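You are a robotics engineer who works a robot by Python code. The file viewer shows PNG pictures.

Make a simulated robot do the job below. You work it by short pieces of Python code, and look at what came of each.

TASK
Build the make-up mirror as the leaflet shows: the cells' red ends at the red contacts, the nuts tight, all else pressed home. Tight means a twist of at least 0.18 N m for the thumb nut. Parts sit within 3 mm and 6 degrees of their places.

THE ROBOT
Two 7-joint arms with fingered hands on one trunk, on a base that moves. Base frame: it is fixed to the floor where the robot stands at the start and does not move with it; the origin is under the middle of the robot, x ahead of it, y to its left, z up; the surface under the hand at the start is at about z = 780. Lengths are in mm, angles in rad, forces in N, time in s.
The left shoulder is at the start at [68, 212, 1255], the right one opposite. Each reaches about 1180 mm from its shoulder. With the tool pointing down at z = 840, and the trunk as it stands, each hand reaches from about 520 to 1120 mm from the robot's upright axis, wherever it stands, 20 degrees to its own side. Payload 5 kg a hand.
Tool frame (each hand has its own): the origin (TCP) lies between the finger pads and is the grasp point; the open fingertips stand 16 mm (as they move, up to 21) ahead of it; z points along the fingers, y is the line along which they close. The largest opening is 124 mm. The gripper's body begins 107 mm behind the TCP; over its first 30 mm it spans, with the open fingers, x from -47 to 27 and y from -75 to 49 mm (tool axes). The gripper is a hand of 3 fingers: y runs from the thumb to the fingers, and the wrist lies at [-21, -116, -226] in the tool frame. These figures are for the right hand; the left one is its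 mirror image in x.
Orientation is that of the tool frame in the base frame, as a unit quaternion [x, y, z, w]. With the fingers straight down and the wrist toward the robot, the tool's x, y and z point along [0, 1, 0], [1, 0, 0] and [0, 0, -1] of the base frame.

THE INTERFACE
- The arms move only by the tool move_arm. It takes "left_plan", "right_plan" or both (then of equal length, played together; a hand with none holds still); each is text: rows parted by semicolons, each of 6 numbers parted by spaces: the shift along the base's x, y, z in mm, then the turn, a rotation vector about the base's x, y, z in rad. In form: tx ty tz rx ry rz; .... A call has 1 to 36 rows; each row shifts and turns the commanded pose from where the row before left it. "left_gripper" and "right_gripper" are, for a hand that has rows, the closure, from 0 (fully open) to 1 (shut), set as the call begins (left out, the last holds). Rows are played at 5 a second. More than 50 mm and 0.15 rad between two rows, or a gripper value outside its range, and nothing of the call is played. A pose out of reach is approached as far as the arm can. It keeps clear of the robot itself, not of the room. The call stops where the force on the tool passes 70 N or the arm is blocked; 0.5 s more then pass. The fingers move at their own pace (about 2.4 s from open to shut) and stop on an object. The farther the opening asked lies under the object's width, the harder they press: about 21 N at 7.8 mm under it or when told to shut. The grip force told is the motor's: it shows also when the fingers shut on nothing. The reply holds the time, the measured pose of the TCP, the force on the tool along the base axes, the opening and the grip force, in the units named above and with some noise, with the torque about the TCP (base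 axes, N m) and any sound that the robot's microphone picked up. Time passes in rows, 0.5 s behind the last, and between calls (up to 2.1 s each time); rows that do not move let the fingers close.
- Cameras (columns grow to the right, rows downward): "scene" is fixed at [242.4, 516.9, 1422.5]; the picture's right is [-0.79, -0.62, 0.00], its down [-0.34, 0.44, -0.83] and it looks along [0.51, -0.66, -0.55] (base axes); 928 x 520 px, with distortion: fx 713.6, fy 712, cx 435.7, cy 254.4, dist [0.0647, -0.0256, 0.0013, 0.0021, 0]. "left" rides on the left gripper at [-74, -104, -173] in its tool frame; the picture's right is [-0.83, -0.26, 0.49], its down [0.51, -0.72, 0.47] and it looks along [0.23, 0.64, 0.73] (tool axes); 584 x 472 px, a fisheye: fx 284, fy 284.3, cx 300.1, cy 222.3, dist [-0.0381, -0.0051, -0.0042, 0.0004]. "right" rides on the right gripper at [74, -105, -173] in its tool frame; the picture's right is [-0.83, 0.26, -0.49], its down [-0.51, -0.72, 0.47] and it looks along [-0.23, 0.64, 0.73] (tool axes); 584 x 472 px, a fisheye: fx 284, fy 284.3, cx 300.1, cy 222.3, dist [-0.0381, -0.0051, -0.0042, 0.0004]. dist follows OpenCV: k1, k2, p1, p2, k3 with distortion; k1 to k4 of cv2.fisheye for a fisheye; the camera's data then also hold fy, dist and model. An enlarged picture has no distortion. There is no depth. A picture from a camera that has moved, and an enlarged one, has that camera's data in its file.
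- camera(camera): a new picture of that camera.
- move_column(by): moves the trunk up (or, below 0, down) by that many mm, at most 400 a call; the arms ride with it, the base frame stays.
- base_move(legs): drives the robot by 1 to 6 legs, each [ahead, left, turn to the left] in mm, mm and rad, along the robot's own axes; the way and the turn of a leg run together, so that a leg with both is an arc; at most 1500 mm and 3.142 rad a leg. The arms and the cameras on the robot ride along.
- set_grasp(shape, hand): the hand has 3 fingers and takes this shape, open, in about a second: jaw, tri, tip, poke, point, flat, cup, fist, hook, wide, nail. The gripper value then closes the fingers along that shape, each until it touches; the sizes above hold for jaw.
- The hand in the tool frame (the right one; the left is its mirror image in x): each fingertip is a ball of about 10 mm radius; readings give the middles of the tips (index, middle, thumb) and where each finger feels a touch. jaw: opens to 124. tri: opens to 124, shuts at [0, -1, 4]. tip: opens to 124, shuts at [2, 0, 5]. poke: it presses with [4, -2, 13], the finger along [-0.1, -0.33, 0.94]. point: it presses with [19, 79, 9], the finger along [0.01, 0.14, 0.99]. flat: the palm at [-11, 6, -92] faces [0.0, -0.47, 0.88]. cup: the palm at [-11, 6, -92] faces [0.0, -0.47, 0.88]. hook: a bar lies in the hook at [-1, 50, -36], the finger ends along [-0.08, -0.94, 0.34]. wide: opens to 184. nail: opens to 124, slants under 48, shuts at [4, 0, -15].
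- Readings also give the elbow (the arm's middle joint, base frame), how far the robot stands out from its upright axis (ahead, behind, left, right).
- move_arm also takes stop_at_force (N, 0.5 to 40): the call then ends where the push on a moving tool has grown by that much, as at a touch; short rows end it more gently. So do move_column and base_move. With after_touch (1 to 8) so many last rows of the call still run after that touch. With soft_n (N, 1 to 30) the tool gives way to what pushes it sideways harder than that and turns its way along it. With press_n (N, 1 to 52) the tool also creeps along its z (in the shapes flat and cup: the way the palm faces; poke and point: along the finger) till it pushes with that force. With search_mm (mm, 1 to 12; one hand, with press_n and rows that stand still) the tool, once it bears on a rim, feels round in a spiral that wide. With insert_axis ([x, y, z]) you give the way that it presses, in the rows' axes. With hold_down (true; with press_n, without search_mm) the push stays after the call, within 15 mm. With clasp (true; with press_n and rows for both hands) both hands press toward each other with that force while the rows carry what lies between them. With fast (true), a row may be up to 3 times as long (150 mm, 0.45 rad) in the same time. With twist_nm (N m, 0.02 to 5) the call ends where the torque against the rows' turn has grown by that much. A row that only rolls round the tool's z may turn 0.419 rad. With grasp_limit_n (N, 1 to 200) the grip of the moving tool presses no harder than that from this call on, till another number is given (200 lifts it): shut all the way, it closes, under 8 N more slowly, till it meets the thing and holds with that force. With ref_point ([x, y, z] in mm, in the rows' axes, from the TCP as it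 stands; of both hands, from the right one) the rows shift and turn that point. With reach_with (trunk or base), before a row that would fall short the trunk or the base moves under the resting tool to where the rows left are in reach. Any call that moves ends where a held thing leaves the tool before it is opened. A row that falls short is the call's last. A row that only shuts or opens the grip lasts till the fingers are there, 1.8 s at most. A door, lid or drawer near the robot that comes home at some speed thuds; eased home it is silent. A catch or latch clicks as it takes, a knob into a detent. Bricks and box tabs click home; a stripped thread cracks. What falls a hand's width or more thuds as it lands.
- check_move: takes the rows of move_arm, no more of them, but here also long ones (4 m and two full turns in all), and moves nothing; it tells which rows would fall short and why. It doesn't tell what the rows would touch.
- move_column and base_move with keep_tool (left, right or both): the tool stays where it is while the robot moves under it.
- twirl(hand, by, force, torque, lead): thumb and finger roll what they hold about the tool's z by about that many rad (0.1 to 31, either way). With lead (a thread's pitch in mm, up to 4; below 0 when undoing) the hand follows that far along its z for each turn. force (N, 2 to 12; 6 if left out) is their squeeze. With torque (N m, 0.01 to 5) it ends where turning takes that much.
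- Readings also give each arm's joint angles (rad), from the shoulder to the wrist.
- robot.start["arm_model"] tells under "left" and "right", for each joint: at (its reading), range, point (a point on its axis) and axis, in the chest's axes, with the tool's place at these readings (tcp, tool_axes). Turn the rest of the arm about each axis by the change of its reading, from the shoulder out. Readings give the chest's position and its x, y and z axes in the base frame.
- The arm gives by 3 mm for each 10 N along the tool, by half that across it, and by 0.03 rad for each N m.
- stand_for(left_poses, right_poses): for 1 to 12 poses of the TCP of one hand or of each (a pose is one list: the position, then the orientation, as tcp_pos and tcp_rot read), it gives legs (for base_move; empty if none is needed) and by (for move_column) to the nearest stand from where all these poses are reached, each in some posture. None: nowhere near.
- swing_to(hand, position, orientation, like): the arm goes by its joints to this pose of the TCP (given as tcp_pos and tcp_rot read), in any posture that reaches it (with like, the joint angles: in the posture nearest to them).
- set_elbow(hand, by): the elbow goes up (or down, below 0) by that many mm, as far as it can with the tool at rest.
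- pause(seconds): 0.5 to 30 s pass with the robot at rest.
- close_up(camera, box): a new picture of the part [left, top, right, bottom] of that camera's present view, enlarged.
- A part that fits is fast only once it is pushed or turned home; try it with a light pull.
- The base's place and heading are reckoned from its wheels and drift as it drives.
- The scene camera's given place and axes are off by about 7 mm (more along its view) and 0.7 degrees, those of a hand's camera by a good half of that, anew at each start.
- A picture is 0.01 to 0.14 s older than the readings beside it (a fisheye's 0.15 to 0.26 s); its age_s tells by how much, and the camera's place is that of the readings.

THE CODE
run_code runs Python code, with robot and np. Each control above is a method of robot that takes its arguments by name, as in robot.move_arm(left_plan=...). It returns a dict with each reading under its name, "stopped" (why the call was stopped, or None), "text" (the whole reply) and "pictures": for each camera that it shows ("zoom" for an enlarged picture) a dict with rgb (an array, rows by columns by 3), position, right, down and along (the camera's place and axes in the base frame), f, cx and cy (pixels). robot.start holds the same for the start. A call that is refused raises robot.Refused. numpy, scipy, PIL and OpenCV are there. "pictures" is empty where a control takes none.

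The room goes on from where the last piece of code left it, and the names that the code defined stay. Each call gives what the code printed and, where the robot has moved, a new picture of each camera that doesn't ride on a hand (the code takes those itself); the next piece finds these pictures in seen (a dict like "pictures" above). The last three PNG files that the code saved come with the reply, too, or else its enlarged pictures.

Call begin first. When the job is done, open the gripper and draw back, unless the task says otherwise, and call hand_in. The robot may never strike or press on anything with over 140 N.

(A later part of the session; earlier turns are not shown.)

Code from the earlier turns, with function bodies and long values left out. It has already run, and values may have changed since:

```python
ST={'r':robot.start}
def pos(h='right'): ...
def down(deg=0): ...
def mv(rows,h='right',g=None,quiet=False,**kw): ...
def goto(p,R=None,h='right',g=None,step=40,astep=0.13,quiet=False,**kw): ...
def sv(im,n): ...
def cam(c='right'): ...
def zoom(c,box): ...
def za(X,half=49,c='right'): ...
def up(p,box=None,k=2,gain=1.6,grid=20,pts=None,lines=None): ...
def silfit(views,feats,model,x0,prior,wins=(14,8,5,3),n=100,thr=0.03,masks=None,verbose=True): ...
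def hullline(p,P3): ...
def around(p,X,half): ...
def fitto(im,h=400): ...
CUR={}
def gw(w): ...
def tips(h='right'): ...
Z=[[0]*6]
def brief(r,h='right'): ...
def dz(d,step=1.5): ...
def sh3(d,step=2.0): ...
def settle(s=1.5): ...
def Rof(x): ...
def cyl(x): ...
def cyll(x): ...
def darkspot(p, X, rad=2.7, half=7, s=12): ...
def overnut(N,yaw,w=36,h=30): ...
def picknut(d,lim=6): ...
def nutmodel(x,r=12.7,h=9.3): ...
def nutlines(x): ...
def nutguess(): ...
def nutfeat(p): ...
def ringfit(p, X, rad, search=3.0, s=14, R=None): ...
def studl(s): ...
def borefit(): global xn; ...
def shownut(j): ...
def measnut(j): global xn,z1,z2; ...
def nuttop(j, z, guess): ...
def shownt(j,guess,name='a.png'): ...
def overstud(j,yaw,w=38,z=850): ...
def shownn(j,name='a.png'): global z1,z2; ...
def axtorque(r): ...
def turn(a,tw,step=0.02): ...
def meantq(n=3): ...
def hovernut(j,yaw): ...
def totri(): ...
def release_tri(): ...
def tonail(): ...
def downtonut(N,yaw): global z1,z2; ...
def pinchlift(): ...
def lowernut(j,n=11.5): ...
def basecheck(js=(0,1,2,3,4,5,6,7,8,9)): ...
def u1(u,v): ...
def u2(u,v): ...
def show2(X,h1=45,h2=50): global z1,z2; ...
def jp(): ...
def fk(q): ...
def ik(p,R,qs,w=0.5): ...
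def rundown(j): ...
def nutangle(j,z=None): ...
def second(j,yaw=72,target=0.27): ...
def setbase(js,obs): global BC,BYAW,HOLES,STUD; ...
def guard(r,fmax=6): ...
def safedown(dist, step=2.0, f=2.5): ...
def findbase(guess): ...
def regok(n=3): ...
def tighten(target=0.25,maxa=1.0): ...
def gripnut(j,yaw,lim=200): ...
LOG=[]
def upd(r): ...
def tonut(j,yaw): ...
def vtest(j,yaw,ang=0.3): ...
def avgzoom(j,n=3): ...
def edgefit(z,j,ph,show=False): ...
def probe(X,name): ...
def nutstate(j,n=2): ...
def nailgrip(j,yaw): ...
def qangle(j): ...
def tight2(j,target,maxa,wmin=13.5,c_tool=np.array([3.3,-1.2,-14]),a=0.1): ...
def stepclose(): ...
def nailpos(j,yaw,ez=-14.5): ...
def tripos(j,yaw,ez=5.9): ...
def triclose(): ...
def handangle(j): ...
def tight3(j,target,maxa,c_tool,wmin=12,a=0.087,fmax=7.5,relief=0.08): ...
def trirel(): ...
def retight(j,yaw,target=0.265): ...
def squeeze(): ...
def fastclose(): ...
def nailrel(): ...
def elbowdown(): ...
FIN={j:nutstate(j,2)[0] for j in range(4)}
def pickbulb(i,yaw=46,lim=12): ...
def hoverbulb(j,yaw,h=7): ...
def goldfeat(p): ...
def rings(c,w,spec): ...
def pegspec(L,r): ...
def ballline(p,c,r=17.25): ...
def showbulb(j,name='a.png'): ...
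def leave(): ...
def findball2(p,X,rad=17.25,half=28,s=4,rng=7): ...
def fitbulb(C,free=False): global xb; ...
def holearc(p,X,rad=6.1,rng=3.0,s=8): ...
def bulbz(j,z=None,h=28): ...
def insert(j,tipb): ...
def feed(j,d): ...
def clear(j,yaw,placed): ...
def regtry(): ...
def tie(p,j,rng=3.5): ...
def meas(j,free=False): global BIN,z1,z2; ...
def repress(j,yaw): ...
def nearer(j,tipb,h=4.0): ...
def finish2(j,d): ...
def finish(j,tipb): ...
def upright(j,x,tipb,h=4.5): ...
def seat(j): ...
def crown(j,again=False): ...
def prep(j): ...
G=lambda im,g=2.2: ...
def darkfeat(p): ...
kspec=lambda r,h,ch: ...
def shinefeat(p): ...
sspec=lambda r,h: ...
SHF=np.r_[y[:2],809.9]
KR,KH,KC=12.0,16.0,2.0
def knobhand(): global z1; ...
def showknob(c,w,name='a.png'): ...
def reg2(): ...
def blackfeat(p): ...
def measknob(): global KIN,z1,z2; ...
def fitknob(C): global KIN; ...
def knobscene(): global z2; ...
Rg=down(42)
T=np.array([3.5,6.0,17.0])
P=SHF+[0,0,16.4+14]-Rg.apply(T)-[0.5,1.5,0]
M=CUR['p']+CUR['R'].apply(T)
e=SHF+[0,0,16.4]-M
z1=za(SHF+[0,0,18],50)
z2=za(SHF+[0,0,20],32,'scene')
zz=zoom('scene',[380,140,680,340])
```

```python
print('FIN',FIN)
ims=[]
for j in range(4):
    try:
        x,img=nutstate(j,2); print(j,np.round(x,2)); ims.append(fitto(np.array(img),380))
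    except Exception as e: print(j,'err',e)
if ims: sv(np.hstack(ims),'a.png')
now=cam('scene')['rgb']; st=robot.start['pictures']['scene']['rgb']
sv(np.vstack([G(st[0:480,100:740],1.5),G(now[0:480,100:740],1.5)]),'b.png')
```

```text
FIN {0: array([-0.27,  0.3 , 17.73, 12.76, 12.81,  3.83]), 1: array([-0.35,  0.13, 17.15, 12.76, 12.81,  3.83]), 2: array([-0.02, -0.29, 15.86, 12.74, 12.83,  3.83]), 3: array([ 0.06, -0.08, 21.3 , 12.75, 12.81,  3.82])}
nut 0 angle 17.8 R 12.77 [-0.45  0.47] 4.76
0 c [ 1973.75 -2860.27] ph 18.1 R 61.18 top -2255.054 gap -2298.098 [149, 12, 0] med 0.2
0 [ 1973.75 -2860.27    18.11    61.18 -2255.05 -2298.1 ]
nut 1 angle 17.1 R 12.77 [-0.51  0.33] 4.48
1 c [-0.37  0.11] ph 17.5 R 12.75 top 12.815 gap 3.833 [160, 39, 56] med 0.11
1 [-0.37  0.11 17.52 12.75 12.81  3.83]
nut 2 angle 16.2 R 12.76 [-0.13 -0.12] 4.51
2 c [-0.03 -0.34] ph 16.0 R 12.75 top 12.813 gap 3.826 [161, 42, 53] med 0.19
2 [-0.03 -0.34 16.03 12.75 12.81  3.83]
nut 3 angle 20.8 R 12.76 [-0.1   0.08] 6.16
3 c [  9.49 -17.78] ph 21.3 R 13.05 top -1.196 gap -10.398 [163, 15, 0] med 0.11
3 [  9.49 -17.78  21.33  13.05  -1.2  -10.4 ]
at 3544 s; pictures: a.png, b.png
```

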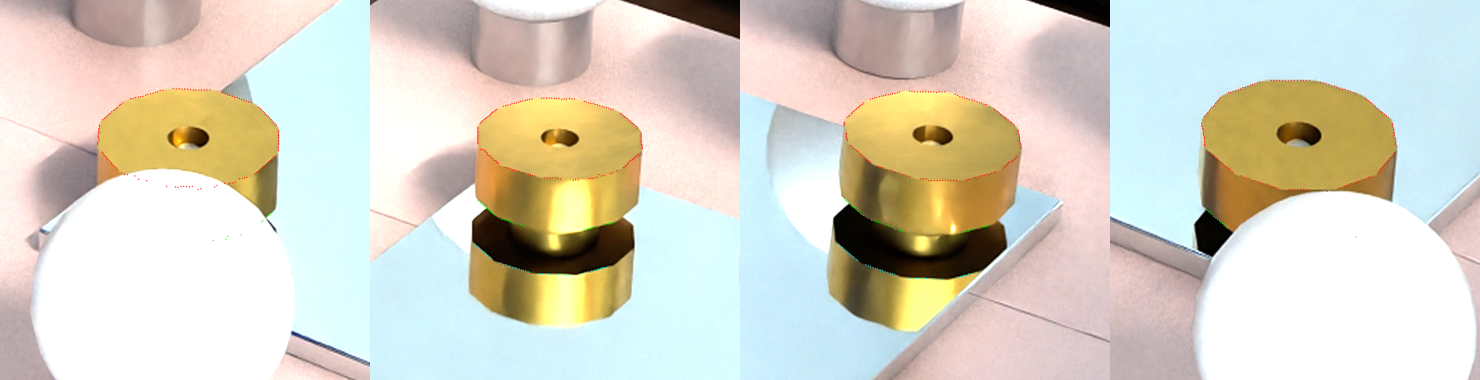

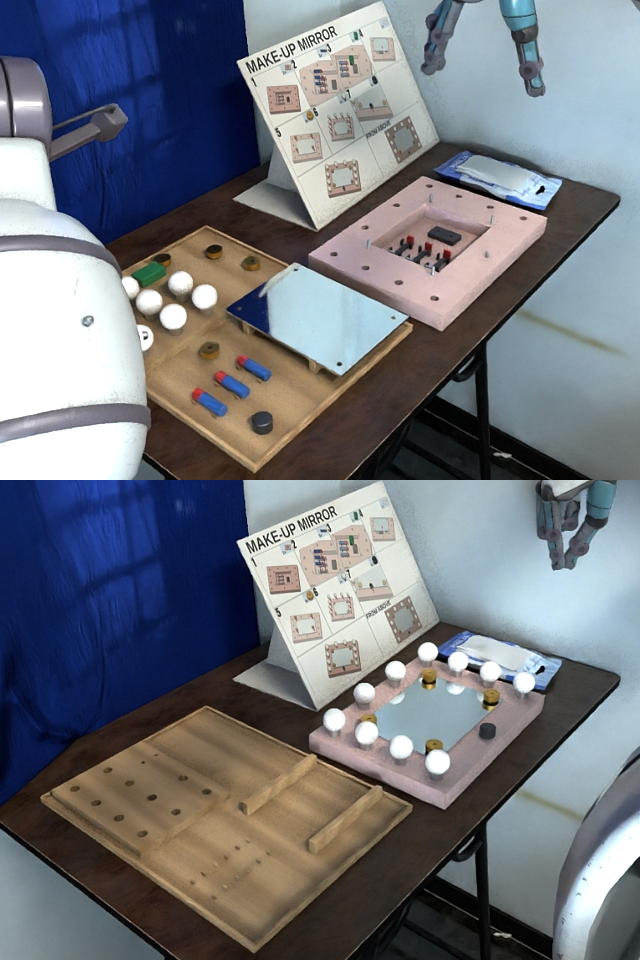

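```python
r=mv(dz(20,5)+Z*10,g=0.0,grasp_limit_n=200); settle(1.5); brief(ST['r']); brief(ST['r'],'left') if 'left_tcp_pos' in ST['r'] else None; print(LOG[-2:])
```

```text
t=3546.7 [ 600.2 -481.7 1060.8] rv [ 0.2  0.  30. ] F [-0.5, 1.0, -0.8] M [0.02, -0.02, -0.01] w 120.7 gf 0.1 touch None
t=3548.2 [ 600.2 -481.7 1060.8] rv [ 0.2  0.  30. ] F [-0.4, 0.1, 0.1] M [-0.01, 0.0, -0.02] w 120.7 gf 0.0 touch None
t=3548.2 [ 823.3  647.4 1020.1] rv [ 0.   0.  -0.2] F [-0.2, 0.4, 0.6] M [0.01, -0.01, -0.03] w 123.8 gf 0.0 touch None
[(3441.7, 'heard: snap'), (3531.4, 'heard: snap')]
at 3548 s; pictures: scene
```

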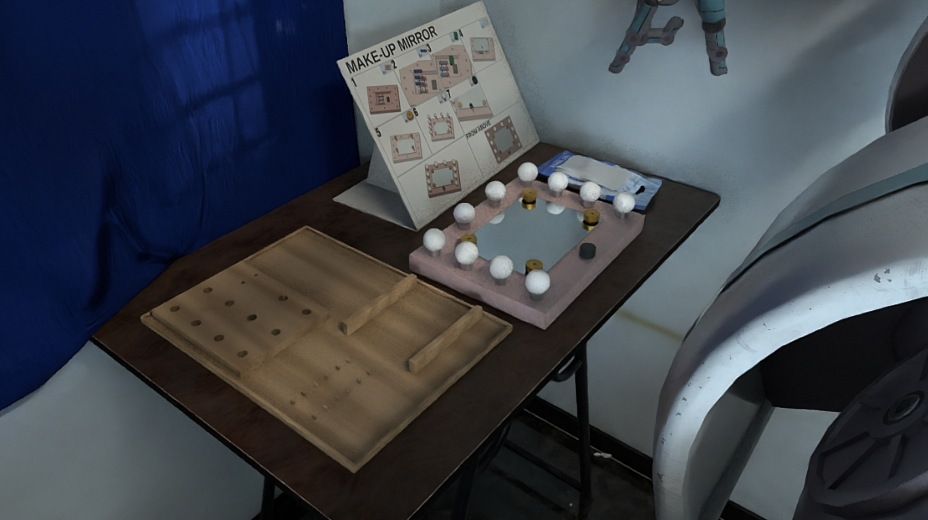

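Request:
hand_in()

```text
Handed in.
```

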